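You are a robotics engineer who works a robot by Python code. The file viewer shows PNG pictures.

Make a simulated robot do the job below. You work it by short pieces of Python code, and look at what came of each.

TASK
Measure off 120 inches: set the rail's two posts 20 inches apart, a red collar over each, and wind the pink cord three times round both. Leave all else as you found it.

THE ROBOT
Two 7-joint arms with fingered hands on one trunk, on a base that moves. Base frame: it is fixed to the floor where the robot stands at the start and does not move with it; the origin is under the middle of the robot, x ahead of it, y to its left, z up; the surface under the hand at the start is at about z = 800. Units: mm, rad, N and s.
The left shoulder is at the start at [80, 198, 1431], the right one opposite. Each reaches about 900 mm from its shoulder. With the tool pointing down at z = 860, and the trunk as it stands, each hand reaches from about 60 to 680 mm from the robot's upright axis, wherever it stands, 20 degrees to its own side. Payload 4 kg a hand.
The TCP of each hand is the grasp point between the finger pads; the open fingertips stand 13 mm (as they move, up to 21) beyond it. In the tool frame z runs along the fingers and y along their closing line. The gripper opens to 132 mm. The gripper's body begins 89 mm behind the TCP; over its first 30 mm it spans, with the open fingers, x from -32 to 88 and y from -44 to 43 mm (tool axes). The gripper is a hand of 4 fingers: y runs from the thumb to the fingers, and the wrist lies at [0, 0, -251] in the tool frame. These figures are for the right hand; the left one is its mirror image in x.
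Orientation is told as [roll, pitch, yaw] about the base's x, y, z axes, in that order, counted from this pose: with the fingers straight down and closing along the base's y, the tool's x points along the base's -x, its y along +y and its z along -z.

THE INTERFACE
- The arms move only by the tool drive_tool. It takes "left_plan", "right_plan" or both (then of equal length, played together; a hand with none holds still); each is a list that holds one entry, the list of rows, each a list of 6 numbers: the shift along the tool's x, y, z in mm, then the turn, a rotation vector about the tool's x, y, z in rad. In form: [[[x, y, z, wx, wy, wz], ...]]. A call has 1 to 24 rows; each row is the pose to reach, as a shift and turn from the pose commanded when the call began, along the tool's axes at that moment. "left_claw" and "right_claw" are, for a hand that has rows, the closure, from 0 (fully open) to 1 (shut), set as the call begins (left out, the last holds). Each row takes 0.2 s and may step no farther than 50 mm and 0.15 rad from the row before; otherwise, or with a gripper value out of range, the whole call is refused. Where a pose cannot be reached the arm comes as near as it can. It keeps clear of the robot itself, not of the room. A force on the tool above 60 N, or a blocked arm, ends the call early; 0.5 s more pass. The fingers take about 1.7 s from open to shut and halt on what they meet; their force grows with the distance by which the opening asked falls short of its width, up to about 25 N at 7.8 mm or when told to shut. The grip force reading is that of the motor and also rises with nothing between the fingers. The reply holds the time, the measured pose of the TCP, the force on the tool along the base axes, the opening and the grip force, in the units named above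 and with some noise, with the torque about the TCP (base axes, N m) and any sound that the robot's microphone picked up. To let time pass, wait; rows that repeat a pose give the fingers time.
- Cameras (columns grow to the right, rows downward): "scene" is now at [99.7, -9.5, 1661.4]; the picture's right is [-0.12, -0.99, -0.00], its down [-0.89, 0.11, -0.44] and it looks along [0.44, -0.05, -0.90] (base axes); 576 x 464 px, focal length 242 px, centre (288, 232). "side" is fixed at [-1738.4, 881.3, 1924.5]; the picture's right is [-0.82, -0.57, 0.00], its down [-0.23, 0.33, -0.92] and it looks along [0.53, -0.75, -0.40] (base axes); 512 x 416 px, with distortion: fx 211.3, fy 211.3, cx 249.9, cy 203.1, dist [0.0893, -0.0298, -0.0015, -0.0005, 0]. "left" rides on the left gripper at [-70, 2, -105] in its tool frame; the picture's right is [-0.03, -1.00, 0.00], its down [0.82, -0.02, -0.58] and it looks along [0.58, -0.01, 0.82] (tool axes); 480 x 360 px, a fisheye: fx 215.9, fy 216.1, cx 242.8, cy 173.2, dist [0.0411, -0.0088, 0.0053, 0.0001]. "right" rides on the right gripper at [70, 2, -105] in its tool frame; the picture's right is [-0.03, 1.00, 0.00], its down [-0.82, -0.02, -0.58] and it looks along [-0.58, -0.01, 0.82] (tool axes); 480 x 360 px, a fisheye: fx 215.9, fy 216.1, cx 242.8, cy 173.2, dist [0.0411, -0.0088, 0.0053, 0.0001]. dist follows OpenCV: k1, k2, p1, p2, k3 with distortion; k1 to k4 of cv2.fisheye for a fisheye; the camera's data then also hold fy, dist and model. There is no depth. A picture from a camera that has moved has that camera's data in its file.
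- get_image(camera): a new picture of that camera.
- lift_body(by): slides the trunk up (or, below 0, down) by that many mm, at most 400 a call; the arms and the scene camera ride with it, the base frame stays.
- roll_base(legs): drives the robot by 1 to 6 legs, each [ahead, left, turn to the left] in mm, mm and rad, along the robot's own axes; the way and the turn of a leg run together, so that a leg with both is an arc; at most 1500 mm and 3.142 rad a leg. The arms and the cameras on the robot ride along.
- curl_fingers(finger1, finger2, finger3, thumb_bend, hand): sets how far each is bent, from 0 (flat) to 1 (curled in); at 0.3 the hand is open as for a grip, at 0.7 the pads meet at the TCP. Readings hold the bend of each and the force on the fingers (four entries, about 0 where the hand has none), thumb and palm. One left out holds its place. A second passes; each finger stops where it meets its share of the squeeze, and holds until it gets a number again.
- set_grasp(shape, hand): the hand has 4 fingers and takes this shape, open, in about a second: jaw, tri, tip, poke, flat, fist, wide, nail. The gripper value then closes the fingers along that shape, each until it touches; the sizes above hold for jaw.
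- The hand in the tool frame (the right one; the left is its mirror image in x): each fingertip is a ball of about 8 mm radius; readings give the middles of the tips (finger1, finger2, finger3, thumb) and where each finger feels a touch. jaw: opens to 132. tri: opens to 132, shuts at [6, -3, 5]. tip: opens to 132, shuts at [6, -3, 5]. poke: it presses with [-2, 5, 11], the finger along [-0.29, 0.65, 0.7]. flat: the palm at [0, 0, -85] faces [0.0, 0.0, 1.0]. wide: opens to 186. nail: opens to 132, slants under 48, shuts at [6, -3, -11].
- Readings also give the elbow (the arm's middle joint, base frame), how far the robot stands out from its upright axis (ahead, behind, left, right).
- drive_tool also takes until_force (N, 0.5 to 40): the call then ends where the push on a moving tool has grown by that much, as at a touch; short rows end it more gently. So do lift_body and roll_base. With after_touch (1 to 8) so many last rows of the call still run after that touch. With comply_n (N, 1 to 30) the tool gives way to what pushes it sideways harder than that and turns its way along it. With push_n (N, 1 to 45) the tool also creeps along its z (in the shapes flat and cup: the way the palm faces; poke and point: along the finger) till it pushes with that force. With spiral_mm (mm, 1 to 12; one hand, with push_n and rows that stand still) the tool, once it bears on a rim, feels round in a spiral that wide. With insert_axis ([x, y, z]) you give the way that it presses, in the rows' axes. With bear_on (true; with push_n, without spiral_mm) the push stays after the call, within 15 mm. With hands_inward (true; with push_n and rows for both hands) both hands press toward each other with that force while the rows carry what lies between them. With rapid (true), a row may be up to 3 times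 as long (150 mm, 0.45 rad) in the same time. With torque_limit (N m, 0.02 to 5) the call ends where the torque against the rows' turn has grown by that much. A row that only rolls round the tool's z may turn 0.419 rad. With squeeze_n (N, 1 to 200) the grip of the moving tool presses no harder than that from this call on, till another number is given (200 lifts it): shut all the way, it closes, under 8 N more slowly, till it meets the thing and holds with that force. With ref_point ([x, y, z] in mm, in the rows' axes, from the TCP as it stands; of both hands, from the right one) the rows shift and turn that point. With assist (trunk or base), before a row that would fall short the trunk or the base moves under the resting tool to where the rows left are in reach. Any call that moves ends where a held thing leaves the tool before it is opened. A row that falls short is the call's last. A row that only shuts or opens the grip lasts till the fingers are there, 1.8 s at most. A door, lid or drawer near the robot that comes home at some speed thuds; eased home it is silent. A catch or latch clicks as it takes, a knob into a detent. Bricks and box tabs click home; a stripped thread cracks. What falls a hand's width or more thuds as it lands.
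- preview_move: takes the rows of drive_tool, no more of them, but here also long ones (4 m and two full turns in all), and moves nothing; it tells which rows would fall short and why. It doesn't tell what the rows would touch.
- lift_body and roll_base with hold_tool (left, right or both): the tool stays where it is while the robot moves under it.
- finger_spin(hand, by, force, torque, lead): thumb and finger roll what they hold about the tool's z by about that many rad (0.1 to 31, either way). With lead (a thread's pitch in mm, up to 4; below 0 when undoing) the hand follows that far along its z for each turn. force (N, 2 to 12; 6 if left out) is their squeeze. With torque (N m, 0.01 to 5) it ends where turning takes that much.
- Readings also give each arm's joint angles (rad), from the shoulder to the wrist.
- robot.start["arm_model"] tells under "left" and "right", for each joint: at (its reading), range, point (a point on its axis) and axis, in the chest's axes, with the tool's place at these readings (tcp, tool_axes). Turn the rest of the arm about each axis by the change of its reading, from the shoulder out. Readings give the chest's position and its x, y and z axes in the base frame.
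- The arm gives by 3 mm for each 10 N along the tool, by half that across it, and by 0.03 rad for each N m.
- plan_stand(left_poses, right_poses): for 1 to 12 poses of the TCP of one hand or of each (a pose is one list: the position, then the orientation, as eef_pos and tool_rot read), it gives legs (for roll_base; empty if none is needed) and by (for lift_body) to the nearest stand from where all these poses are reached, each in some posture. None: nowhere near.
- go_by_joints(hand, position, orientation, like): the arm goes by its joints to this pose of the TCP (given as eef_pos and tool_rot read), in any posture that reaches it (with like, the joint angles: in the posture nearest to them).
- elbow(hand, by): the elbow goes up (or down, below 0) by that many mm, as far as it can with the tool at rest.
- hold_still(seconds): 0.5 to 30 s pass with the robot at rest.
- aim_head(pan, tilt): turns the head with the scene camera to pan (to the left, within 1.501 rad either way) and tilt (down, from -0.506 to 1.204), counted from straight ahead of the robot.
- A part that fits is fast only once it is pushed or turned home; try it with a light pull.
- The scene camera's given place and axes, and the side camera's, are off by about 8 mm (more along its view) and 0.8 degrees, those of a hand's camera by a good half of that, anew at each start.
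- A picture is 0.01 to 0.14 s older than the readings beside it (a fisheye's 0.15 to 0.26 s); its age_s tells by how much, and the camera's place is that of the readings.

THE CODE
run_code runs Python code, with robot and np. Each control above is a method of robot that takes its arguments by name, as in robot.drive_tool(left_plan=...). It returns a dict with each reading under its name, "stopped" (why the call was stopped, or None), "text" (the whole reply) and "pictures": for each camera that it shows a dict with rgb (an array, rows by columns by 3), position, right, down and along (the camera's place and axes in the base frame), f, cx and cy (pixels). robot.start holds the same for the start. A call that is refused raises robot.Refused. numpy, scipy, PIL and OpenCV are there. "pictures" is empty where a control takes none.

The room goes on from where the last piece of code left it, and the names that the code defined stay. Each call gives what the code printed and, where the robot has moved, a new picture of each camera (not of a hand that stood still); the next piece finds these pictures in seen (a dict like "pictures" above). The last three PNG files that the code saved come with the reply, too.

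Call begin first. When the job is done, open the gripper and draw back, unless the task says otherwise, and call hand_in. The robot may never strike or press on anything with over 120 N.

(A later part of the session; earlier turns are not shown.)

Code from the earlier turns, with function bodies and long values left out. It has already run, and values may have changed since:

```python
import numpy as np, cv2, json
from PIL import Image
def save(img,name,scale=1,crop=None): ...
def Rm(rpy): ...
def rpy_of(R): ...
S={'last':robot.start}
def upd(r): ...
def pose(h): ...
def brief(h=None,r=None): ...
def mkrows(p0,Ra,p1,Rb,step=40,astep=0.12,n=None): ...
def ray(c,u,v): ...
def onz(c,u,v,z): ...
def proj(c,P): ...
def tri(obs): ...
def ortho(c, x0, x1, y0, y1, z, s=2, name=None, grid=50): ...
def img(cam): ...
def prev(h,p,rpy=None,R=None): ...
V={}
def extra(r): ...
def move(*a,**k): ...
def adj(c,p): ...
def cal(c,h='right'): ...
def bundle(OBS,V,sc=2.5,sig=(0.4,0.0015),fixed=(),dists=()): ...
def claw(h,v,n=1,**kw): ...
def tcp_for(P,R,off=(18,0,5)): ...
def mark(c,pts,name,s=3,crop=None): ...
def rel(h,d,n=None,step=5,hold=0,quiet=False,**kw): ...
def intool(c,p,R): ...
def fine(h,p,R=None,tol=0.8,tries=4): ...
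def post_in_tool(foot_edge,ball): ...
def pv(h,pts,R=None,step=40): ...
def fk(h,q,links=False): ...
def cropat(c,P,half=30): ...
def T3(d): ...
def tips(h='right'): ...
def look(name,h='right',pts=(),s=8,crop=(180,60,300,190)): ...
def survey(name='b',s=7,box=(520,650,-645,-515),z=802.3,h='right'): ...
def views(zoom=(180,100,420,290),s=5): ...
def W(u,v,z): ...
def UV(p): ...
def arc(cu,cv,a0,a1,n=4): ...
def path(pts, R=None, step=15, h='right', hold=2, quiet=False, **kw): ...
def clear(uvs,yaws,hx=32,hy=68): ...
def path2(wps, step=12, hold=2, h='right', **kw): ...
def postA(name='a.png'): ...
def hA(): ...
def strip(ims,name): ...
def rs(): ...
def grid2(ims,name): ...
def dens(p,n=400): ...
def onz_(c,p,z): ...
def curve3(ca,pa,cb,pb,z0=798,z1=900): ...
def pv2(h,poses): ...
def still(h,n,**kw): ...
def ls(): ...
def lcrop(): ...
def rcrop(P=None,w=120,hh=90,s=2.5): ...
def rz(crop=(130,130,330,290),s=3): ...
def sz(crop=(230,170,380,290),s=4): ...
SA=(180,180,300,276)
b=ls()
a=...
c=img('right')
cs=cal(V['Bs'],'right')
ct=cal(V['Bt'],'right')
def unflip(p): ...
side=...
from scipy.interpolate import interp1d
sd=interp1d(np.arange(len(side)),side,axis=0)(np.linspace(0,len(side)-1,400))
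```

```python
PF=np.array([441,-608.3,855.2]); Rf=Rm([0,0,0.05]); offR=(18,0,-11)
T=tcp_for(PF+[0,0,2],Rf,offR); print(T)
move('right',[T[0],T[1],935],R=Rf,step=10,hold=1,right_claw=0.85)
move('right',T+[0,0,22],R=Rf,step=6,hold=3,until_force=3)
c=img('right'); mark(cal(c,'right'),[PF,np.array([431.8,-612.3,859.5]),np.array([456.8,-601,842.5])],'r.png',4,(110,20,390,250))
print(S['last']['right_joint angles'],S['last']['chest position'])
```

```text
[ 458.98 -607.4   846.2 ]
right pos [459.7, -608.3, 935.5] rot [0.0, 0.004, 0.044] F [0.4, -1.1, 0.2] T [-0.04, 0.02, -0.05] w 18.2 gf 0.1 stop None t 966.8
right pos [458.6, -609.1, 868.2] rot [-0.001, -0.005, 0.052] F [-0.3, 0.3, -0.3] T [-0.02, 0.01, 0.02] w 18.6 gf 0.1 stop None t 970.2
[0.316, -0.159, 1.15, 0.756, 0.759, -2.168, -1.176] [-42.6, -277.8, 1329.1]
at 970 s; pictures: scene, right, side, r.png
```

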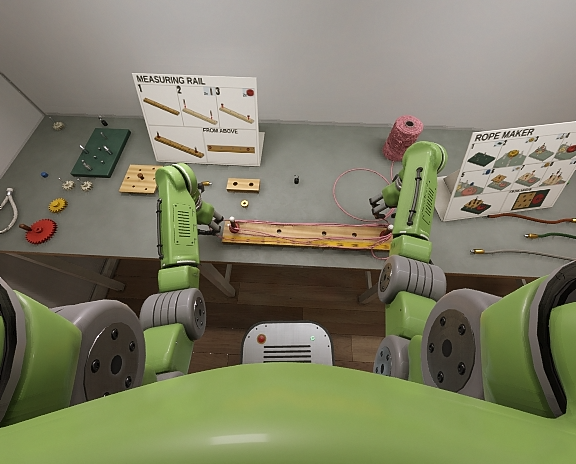

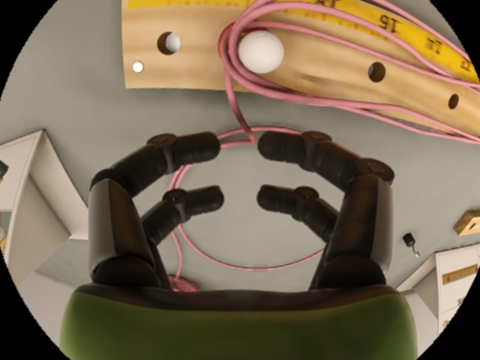

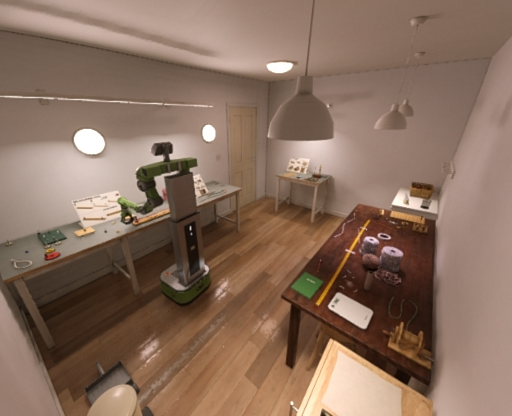

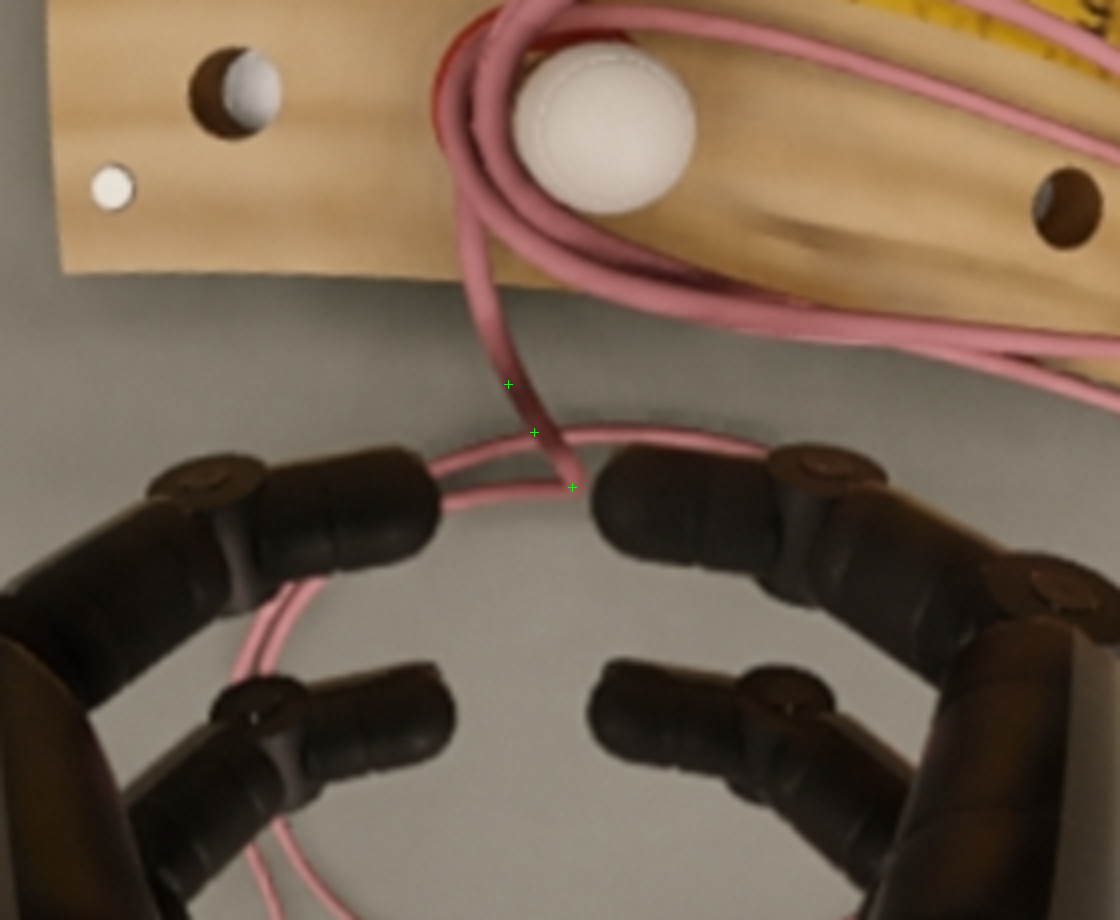

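```python
h='right'
move(h,T+[0,1.5,0],R=Rf,step=3,hold=2,until_force=2); fine(h,T+[0,1.5,0],R=Rf)
cr=lambda: cv2.resize(np.asarray(img('right')['rgb']).astype(np.uint8)[40:220,130:350],None,fx=2.7,fy=2.7,interpolation=cv2.INTER_CUBIC)
a=[cr()]
still(h,9,squeeze_n=5,right_claw=1.0); a+=[cr()]; print(S['last']['right_fingertips'])
Image.fromarray(np.hstack(a)).save('g.png')
```

```text
right pos [458.0, -606.1, 846.6] rot [-0.001, -0.005, 0.052] F [-0.1, -0.5, -0.2] T [-0.02, -0.02, -0.04] w 18.6 gf 0.1 stop None t 972.4
right pos [459.5, -606.3, 846.2] rot [-0.001, -0.005, 0.052] F [-0.3, -0.1, 0.4] T [0.01, 0.01, 0.04] w 18.6 gf 0.1 stop None t 973.9
right pos [459.5, -606.4, 846.4] rot [-0.001, -0.005, 0.052] F [0.6, -0.1, -0.2] T [0.0, 0.0, 0.0] w 0.0 gf 4.5 stop None t 976.5
   ff [0.1, 0.1, 0.1, 0.0, 0.0, 0.1] [-0.09, 0.06, 0.01]
[[17.9, 6.1, -10.0], [-17.9, 6.4, -10.6], [-17.8, -6.2, -10.2], [19.5, -6.8, -9.7]]
at 977 s; pictures: scene, right, side, g.png
```

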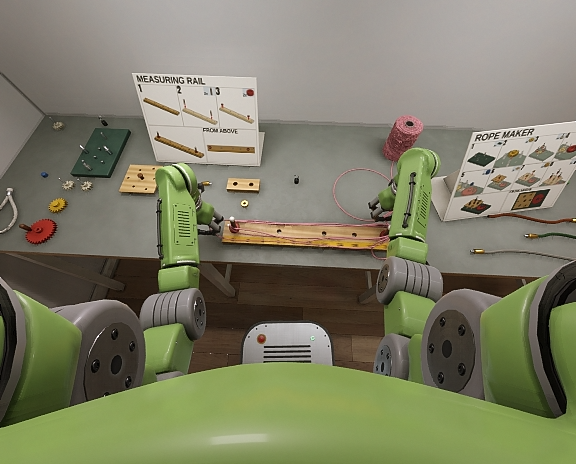

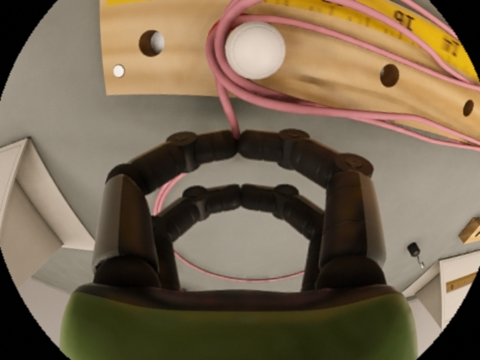

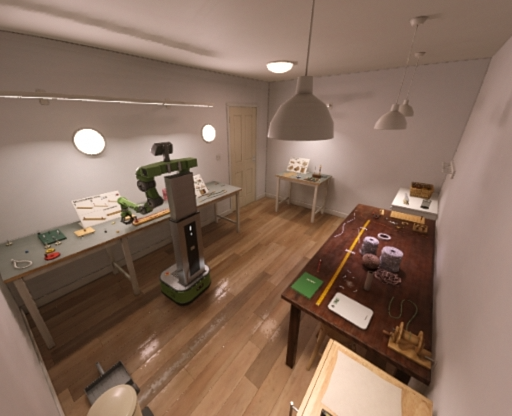

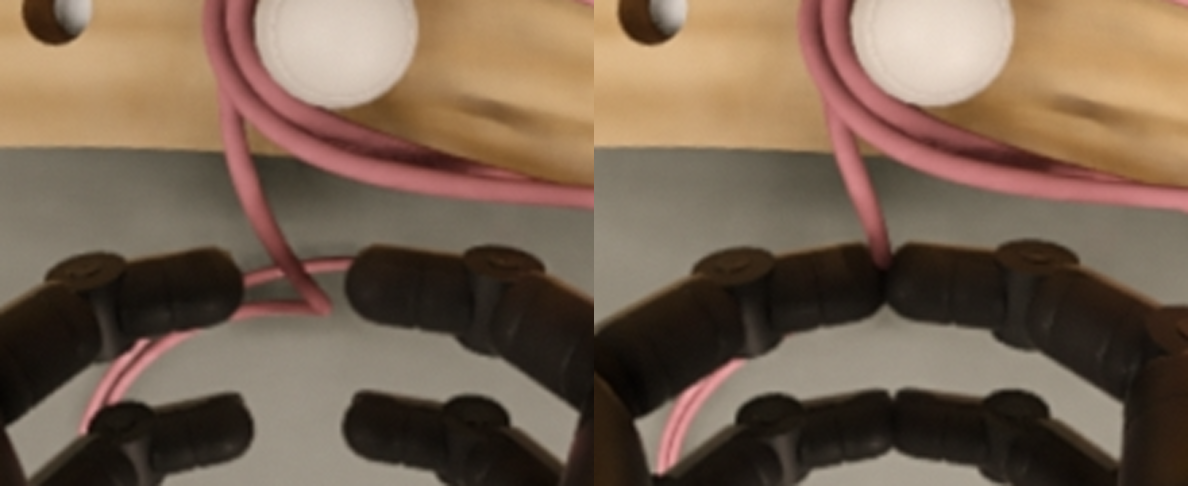

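```python
still('right',4,squeeze_n=12); still('right',4,squeeze_n=20); print(S['last']['right_fingertips'])
a=[rs()]
rel('right',[22,0,-4],step=2,hold=3,until_force=2); a+=[rs(),ls(),sz((220,170,420,320),3)]
Image.fromarray(np.vstack([np.hstack(a[:2]),np.hstack(a[2:])])).save('g.png'); brief()
```

```text
right pos [459.5, -606.4, 846.4] rot [-0.001, -0.005, 0.052] F [0.1, -1.1, 0.5] T [0.01, 0.01, -0.01] w 0.0 gf 12.1 stop None t 977.5
   ff [0.0, 0.0, 0.0, 0.0, 0.1, 0.0] [0.16, -0.04, -0.09]
right pos [459.5, -606.4, 846.4] rot [-0.001, -0.005, 0.052] F [-0.4, 0.2, 0.0] T [0.01, 0.0, -0.01] w 0.0 gf 20.0 stop None t 978.5
   ff [0.0, 0.0, 0.0, 0.0, 0.0, 0.1] [-0.01, 0.12, -0.05]
[[18.5, 5.1, -10.8], [-17.9, 5.3, -9.4], [-17.4, -4.8, -9.5], [18.7, -6.2, -10.0]]
right pos [483.2, -605.6, 843.0] rot [-0.001, -0.005, 0.052] F [0.0, 0.2, 0.0] T [0.0, -0.01, -0.03] w 0.0 gf 19.6 stop None t 981.9
   ff [0.0, 0.0, 0.0, 0.0, 0.0, 0.0] None [-0.04, 0.14, -0.11]
left pos [415.7, -20.6, 845.0] rot [-0.002, 0.001, -0.062] F [-0.1, -0.5, 0.3] T [-0.01, -0.02, 0.03] w 0.2 gf 9.2 stop None t 981.9
right pos [483.2, -605.6, 843.0] rot [-0.001, -0.005, 0.052] F [0.0, 0.2, 0.0] T [0.0, -0.01, -0.03] w 0.0 gf 19.6 stop None t 981.9
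at 982 s; pictures: scene, right, side, g.png
```

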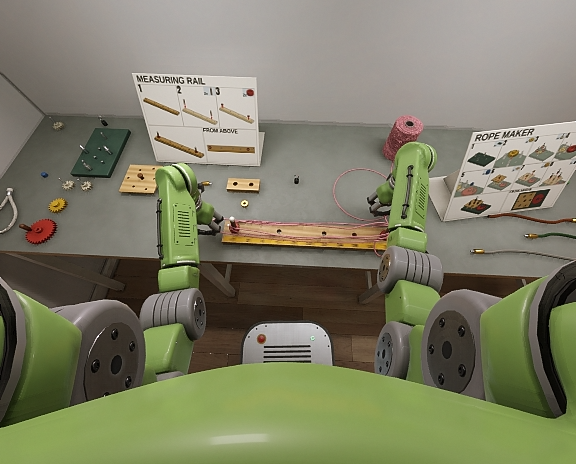

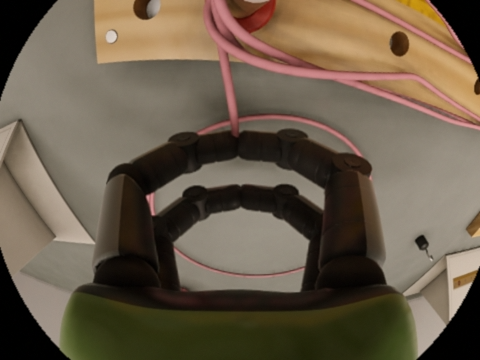

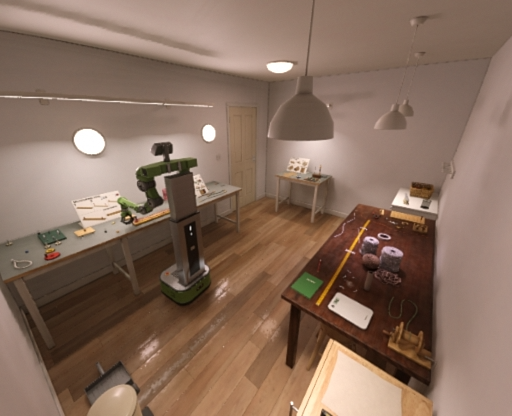

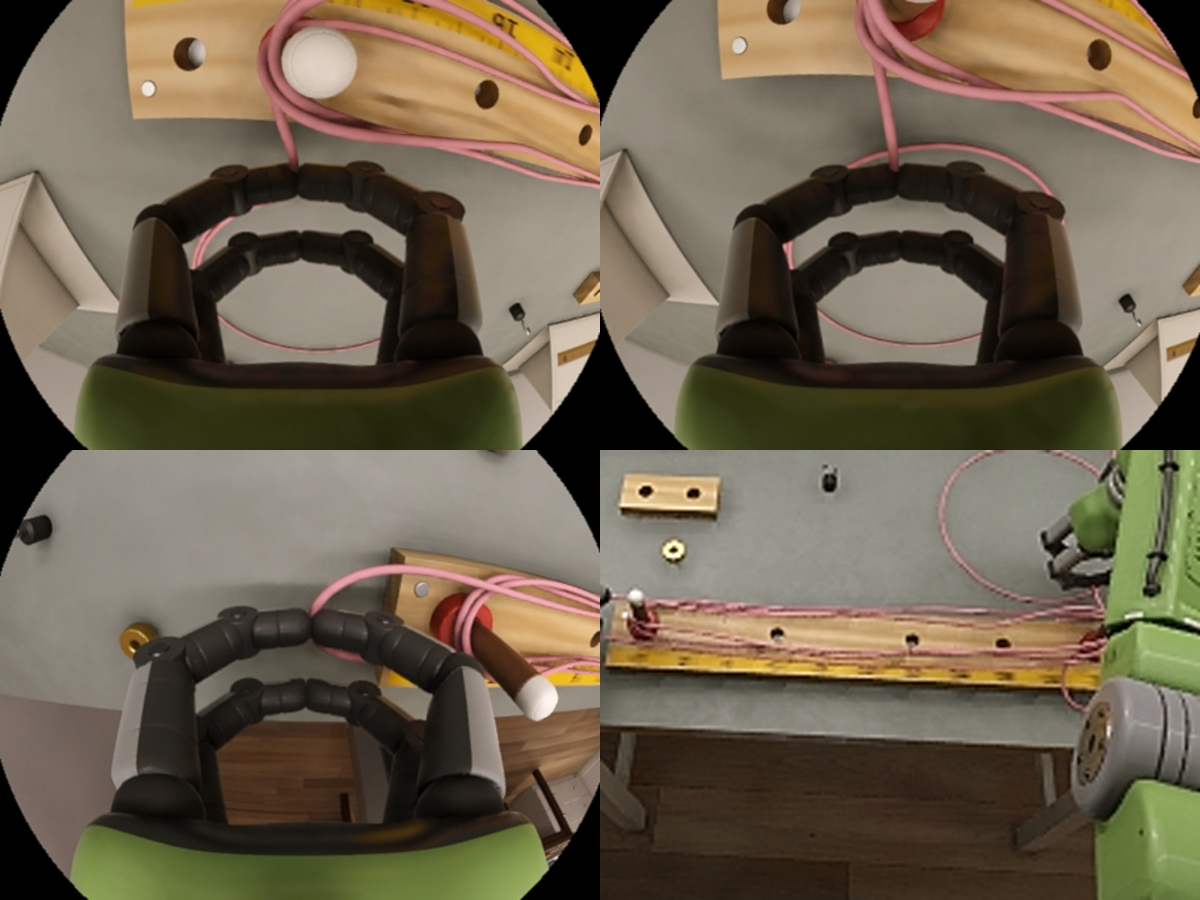

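```python
WL=[(582,-55,853,0.45),(548,-88,855,0.95),(490,-86,855,1.4),(440,-65,853,1.51),(425,-25,850,1.51)]
print(pv2('left',[(W(*w[:3]),Rm([0,0,w[3]])) for w in WL]))
Q,cl=path2(WL,h='left',dry=True); print(cl)
print(pv2('right',[([560,-615,835],Rf),([630,-625,830],Rf)]))
print(pv2('right',[([560,-585,835],Rm([0,0,0.2])),([620,-550,830],Rm([0,0,0.3]))]))
```

```text
every row is in reach
left fingertips at the last pose, as now bent (base frame): [[389.0, -166.0, 860.0], [388.0, -202.0, 860.0], [398.0, -203.0, 859.0], [403.0, -167.0, 860.0]]
min clearance 3
[7, 8, 10, 12, 15, 16, 15, 15, 17, 19, 18, 14, 10, 8, 7, 6, 3, 7, 15, 24, 30, 34, 38, 42]
right hand would fall short: row 2 (row 2: the arm is stretched; short by 17.0 mm and 0.0 rad; the last pose is in reach with the trunk moved by -50.0 mm; with assist the robot looks for a place from which the rows are in reach)
right fingertips at the last pose, as now bent (base frame): [[611.0, -621.0, 840.0], [647.0, -619.0, 839.0], [647.0, -629.0, 839.0], [610.0, -632.0, 839.0]]
every row is in reach
right fingertips at the last pose, as now bent (base frame): [[600.0, -551.0, 840.0], [634.0, -540.0, 838.0], [637.0, -550.0, 839.0], [602.0, -562.0, 839.0]]
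at 986 s; pictures: scene, side
```

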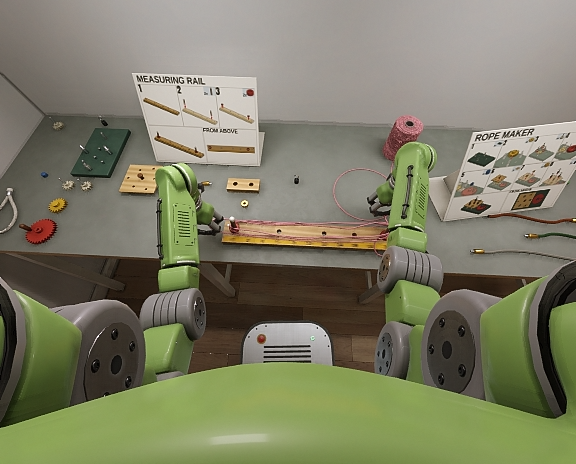

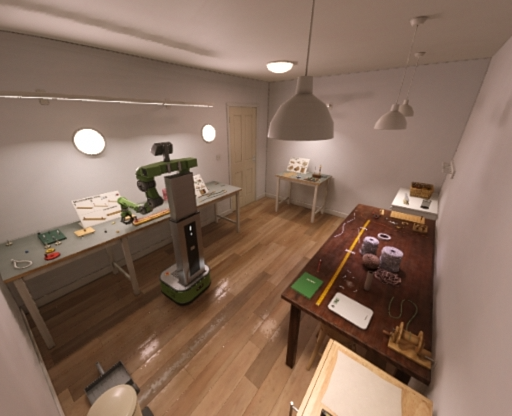

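```python
WL=[(582,-55,853,0.45),(548,-90,855,0.95),(490,-91,855,1.4),(440,-78,853,1.51),(425,-25,850,1.51)]
SW=(200,170,420,280)
def look():
    return [ls(),rs()], sz(SW,1200/220)
path2(WL[:2],step=5,h='left',until_force=4)
move('right',[512,-596,838],R=Rm([0,0,0.12]),step=3,hold=3,until_force=1.5)
a,b=look(); Image.fromarray(np.vstack([np.hstack(a),b])).save('g1.png')
path2(WL[2:3],step=5,h='left',until_force=4)
move('right',[560,-578,835],R=Rm([0,0,0.2]),step=3,hold=3,until_force=1.5)
a,b=look(); Image.fromarray(np.vstack([np.hstack(a),b])).save('g2.png')
```

```text
min clearance 7
uv [548. -90.] z 854.6 meanF [0.24, -0.22, 0.04] gf 8.6 t 992.8
right pos [511.5, -596.9, 837.4] rot [-0.001, 0.011, 0.119] F [-0.7, -0.4, 0.0] T [0.02, -0.02, 0.03] w 0.0 gf 20.2 stop None t 995.9
min clearance 12
uv [489. -91.] z 855.1 meanF [-0.26, -0.27, -0.28] gf 8.7 t 1000.1
right pos [558.7, -576.6, 837.1] rot [0.002, -0.001, 0.198] F [0.4, -0.6, 0.0] T [0.02, 0.0, -0.03] w 0.0 gf 20.1 stop None t 1004.5
at 1005 s; pictures: scene, right, left, side, g1.png, g2.png
```

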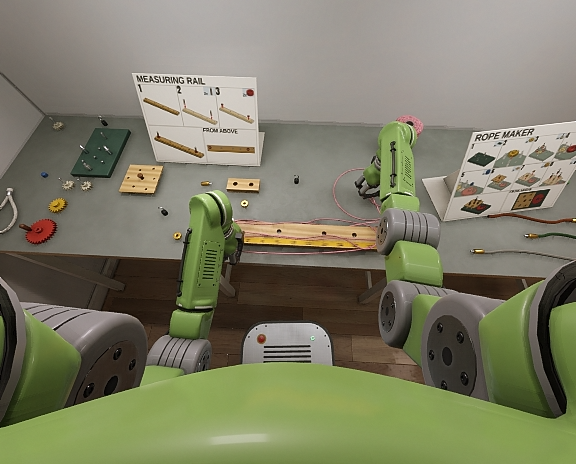

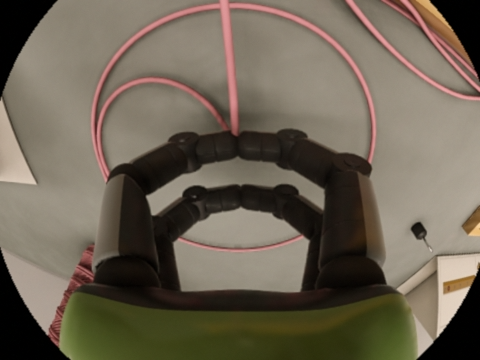

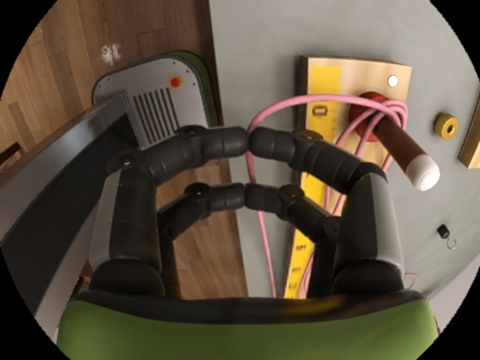

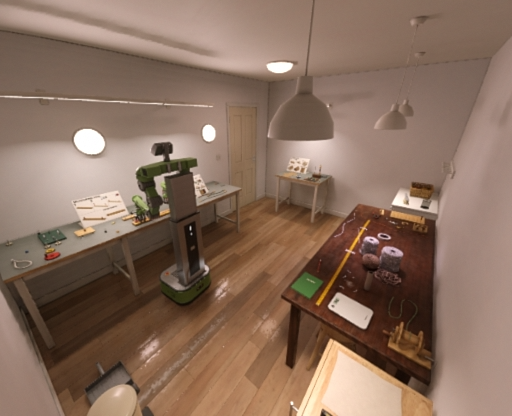

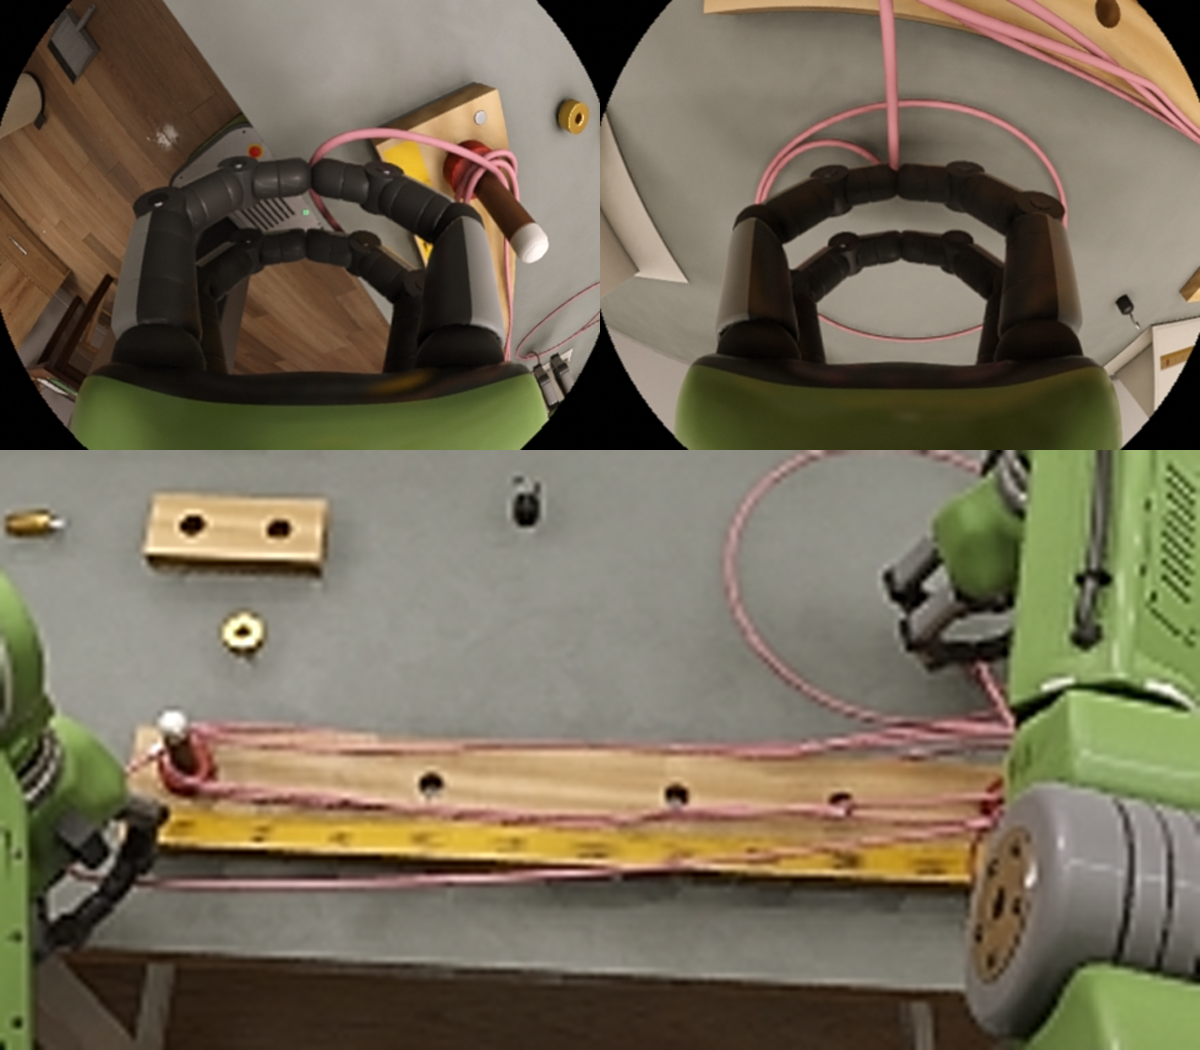

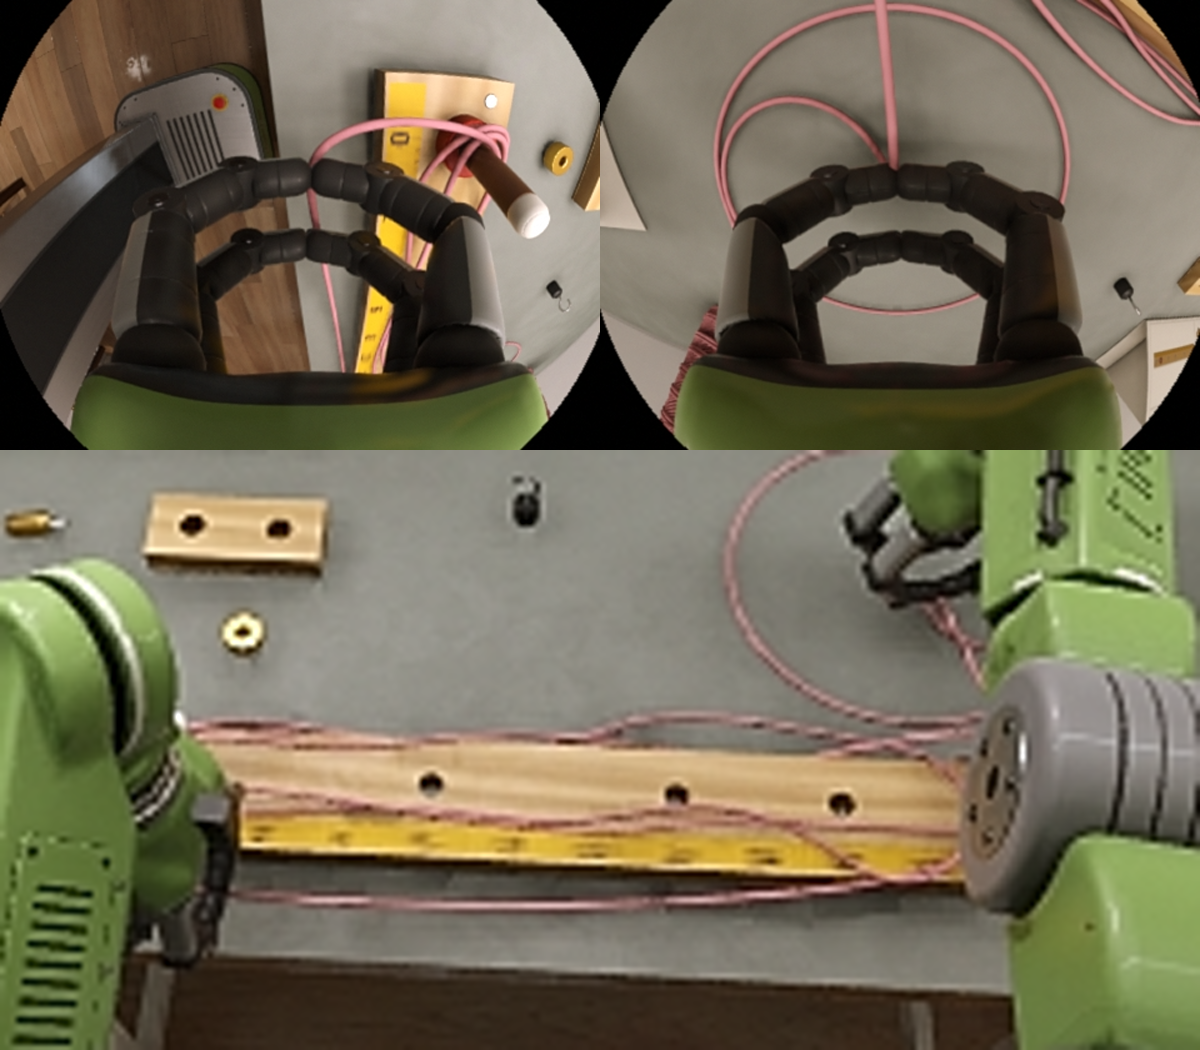

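```python
print(S['last']['right_elbow'])
r=upd(robot.elbow(hand='right',by=120)); print(r['stopped'],r['right_elbow'],r['right_joint angles']); brief('right')
save(img('scene'),'b.png',6,(260,150,450,290))
```

```text
[254.6, -519.6, 1124.8]
None [265.3, -519.4, 1174.8] [0.201, 0.396, 0.846, 0.164, 0.513, -1.684, -1.454]
right pos [558.8, -576.6, 836.6] rot [0.002, 0.0, 0.198] F [-0.5, 0.4, -0.2] T [0.02, -0.03, 0.01] w 0.0 gf 20.3 stop None t 1005.8
at 1006 s; pictures: scene, side, b.png
```

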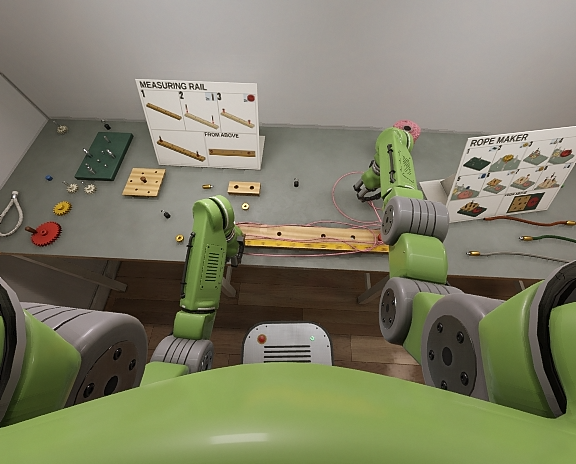

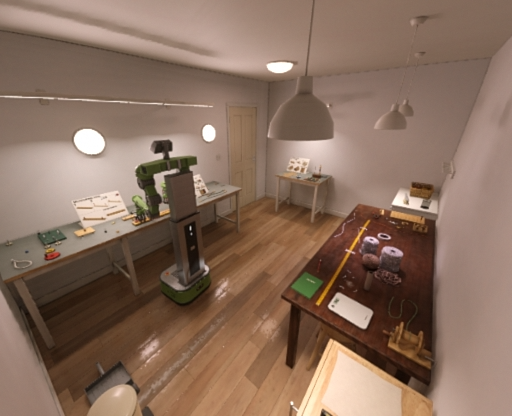

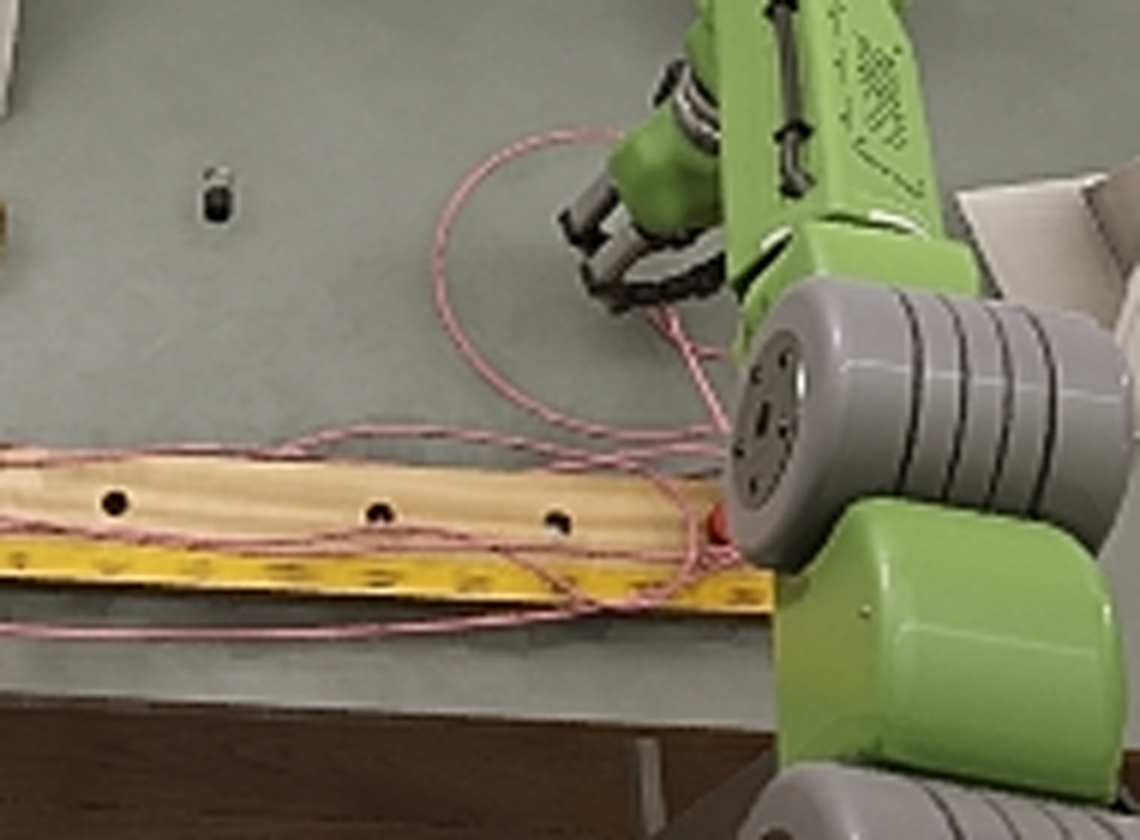

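```python
p,R=pose('right')
move('right',p+[-3,0,-25],step=3,hold=1,until_force=2); claw('right',0.8,5)
rel('right',[0,0,60],step=8,hold=1); rel('right',[0,0,80],step=15,hold=1,right_claw=0.2)
move('right',[385,-610,950],R=Rm([0,0,0]),step=15,hold=3)
c=img('right'); V['Bt']=c; save(c,'r.png',2.5)
move('right',[400,-680,965],R=Rm([0,0,0.5]),step=12,hold=1,right_claw=0.0)
move('right',[410,-760,915],R=Rm([0,-0.35,1.25]),step=10,hold=3)
c=img('right'); V['Bs']=c; Image.fromarray(cv2.resize(np.asarray(c['rgb']).astype(np.uint8)[::-1,::-1][60:300,100:400],None,fx=4,fy=4,interpolation=cv2.INTER_CUBIC)).save('a.png')
save(img('scene'),'b.png',6,(230,170,430,290))
```

```text
right pos [556.7, -577.4, 810.0] rot [0.002, 0.0, 0.2] F [-0.5, -0.5, -0.1] T [-0.01, -0.02, 0.02] w 0.0 gf 19.5 stop None t 1008.1
right pos [555.7, -576.8, 870.6] rot [0.002, -0.001, 0.198] F [-0.6, 0.0, -0.3] T [0.01, -0.03, -0.01] w 25.9 gf 0.1 stop None t 1012.4
   ff [0.0, 0.1, 0.0, 0.1, 0.0, 0.0] None None
right pos [555.8, -576.8, 951.8] rot [0.002, -0.001, 0.198] F [-0.5, -0.4, -0.1] T [-0.02, 0.0, 0.0] w 104.5 gf 0.0 stop None t 1013.9
   ff [0.0, 0.1, 0.0, 0.0, 0.0, 0.1] None None
right pos [383.9, -610.0, 946.1] rot [-0.002, -0.007, 0.008] F [-0.3, 0.4, 0.5] T [0.0, -0.02, 0.0] w 104.5 gf 0.0 stop None t 1017.0
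right pos [401.3, -681.0, 966.9] rot [0.006, 0.002, 0.498] F [0.5, 0.4, -1.1] T [-0.03, 0.0, -0.02] w 132.2 gf 0.0 stop None t 1019.0
right pos [410.5, -760.0, 915.8] rot [-0.006, -0.345, 1.249] F [0.8, -1.0, 0.2] T [0.0, 0.01, -0.02] w 132.2 gf 0.1 stop None t 1022.6
at 1023 s; pictures: scene, right, side, r.png, a.png, b.png
```

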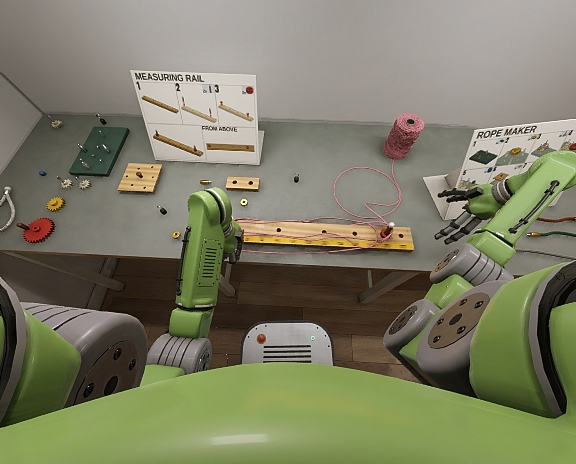

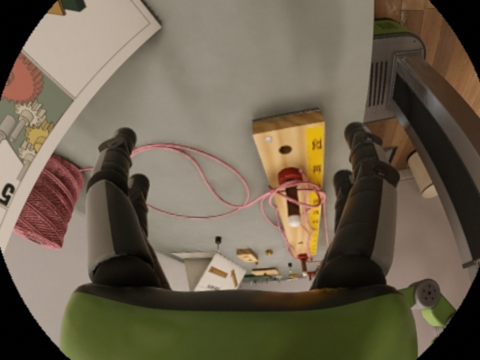

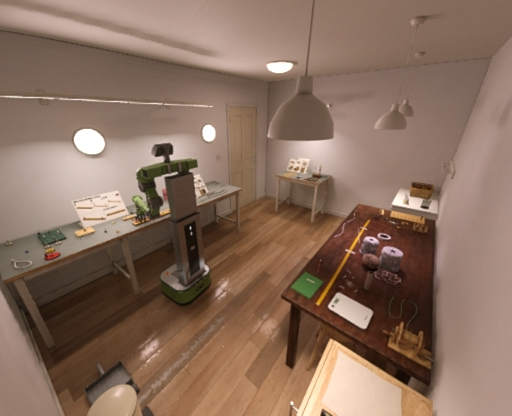

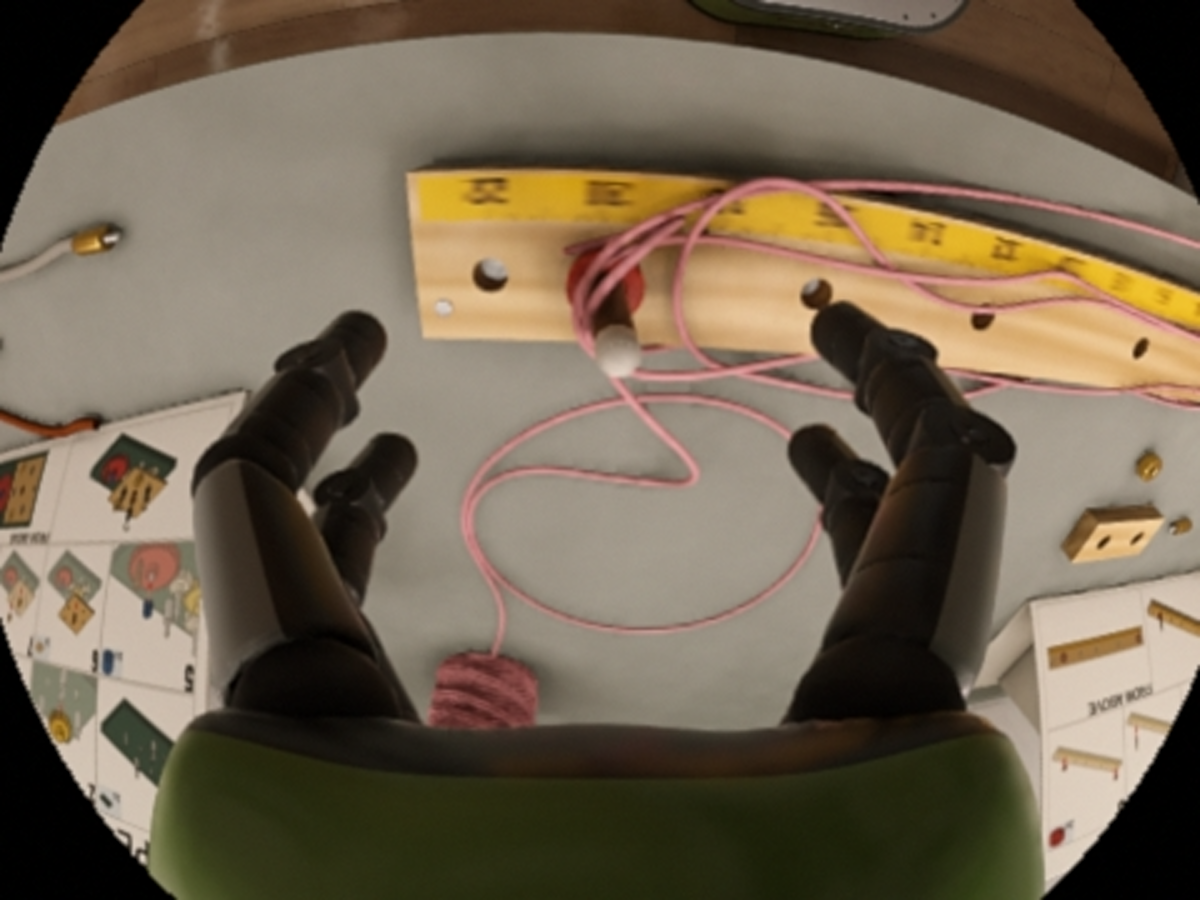

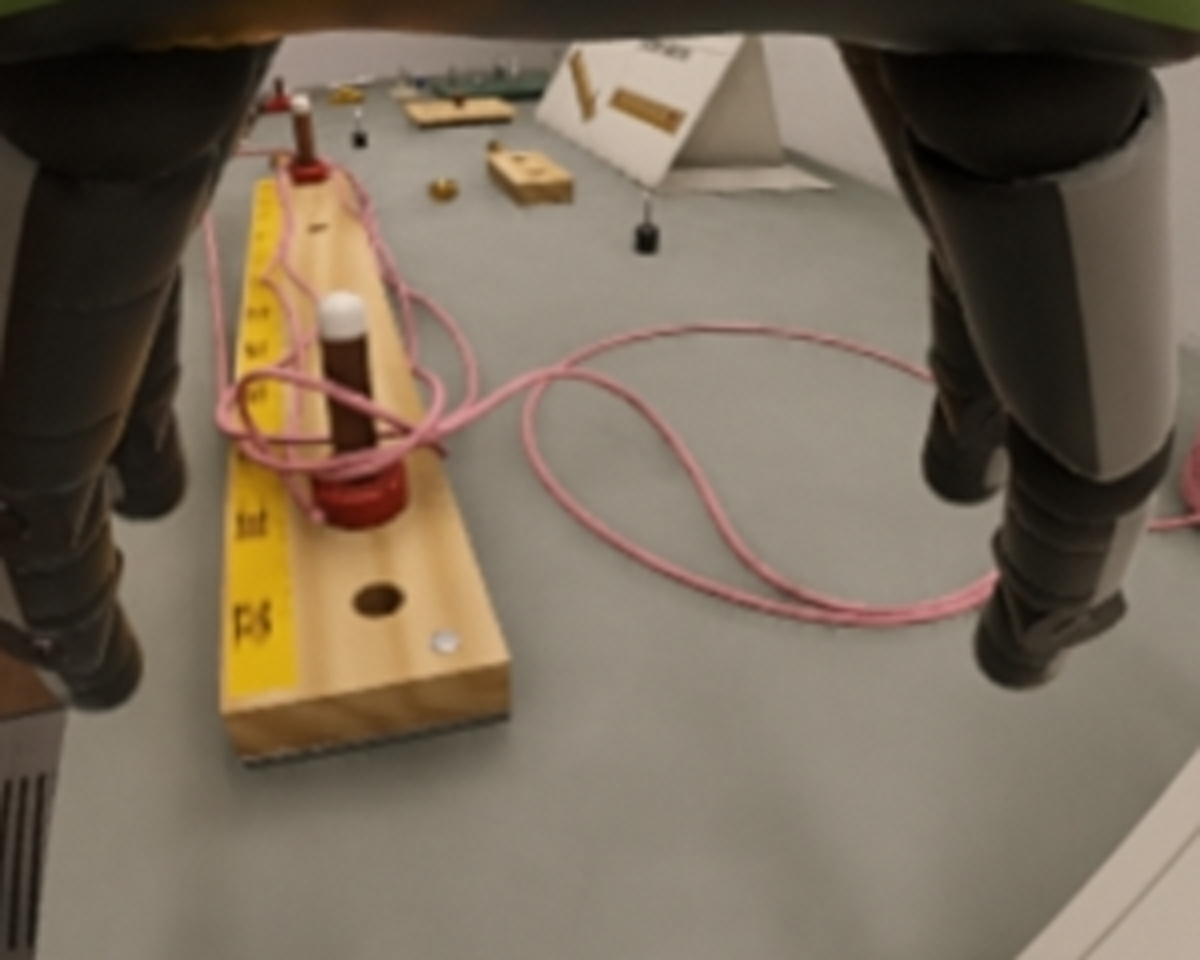

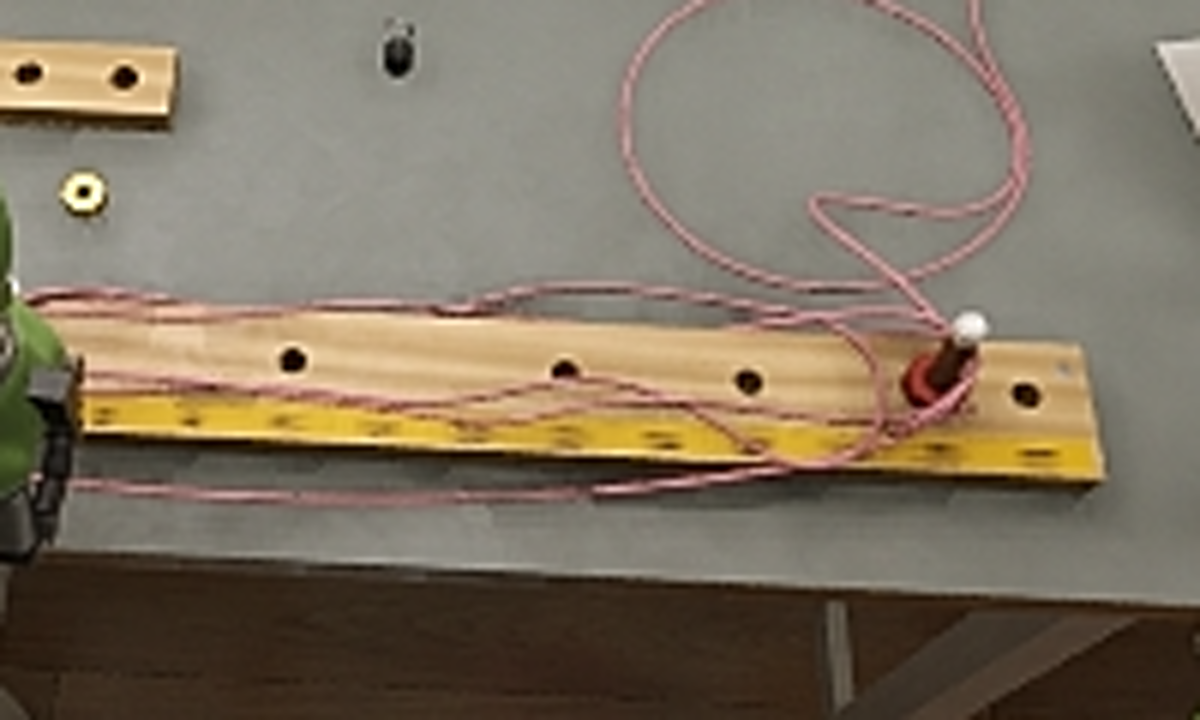

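```python
move('right',[410,-700,960],R=Rm([0,0,0.5]),step=12,hold=1)
move('right',[440,-570,925],R=Rm([0,0,0]),step=12,hold=3)
c=img('right'); V['C1']=c; save(c,'a.png',4,(90,0,390,220))
move('right',[400,-570,925],R=Rm([0,0,0]),step=12,hold=3)
c=img('right'); V['C2']=c; save(c,'b.png',4,(90,20,390,240))
move('right',[440,-480,925],R=Rm([0,0,0]),step=12,hold=3)
c=img('right'); V['C3']=c; save(c,'c.png',3,(40,0,440,240))
```

```text
right pos [408.4, -700.7, 959.8] rot [0.001, 0.002, 0.499] F [-0.1, -0.6, -0.1] T [0.0, 0.01, 0.03] w 132.2 gf 0.0 stop None t 1024.6
right pos [438.4, -566.6, 926.1] rot [0.001, -0.005, 0.007] F [0.0, 0.3, 0.4] T [0.0, 0.0, 0.0] w 132.2 gf 0.0 stop None t 1028.0
right pos [401.5, -571.6, 924.6] rot [0.002, 0.004, -0.002] F [0.3, 0.0, 0.3] T [0.02, 0.0, 0.0] w 132.2 gf 0.0 stop None t 1029.5
right pos [440.8, -482.1, 924.8] rot [0.002, 0.004, -0.002] F [1.0, -0.2, -0.2] T [0.0, 0.02, 0.01] w 132.2 gf 0.0 stop None t 1032.0
at 1032 s; pictures: scene, right, side, a.png, b.png, c.png
```

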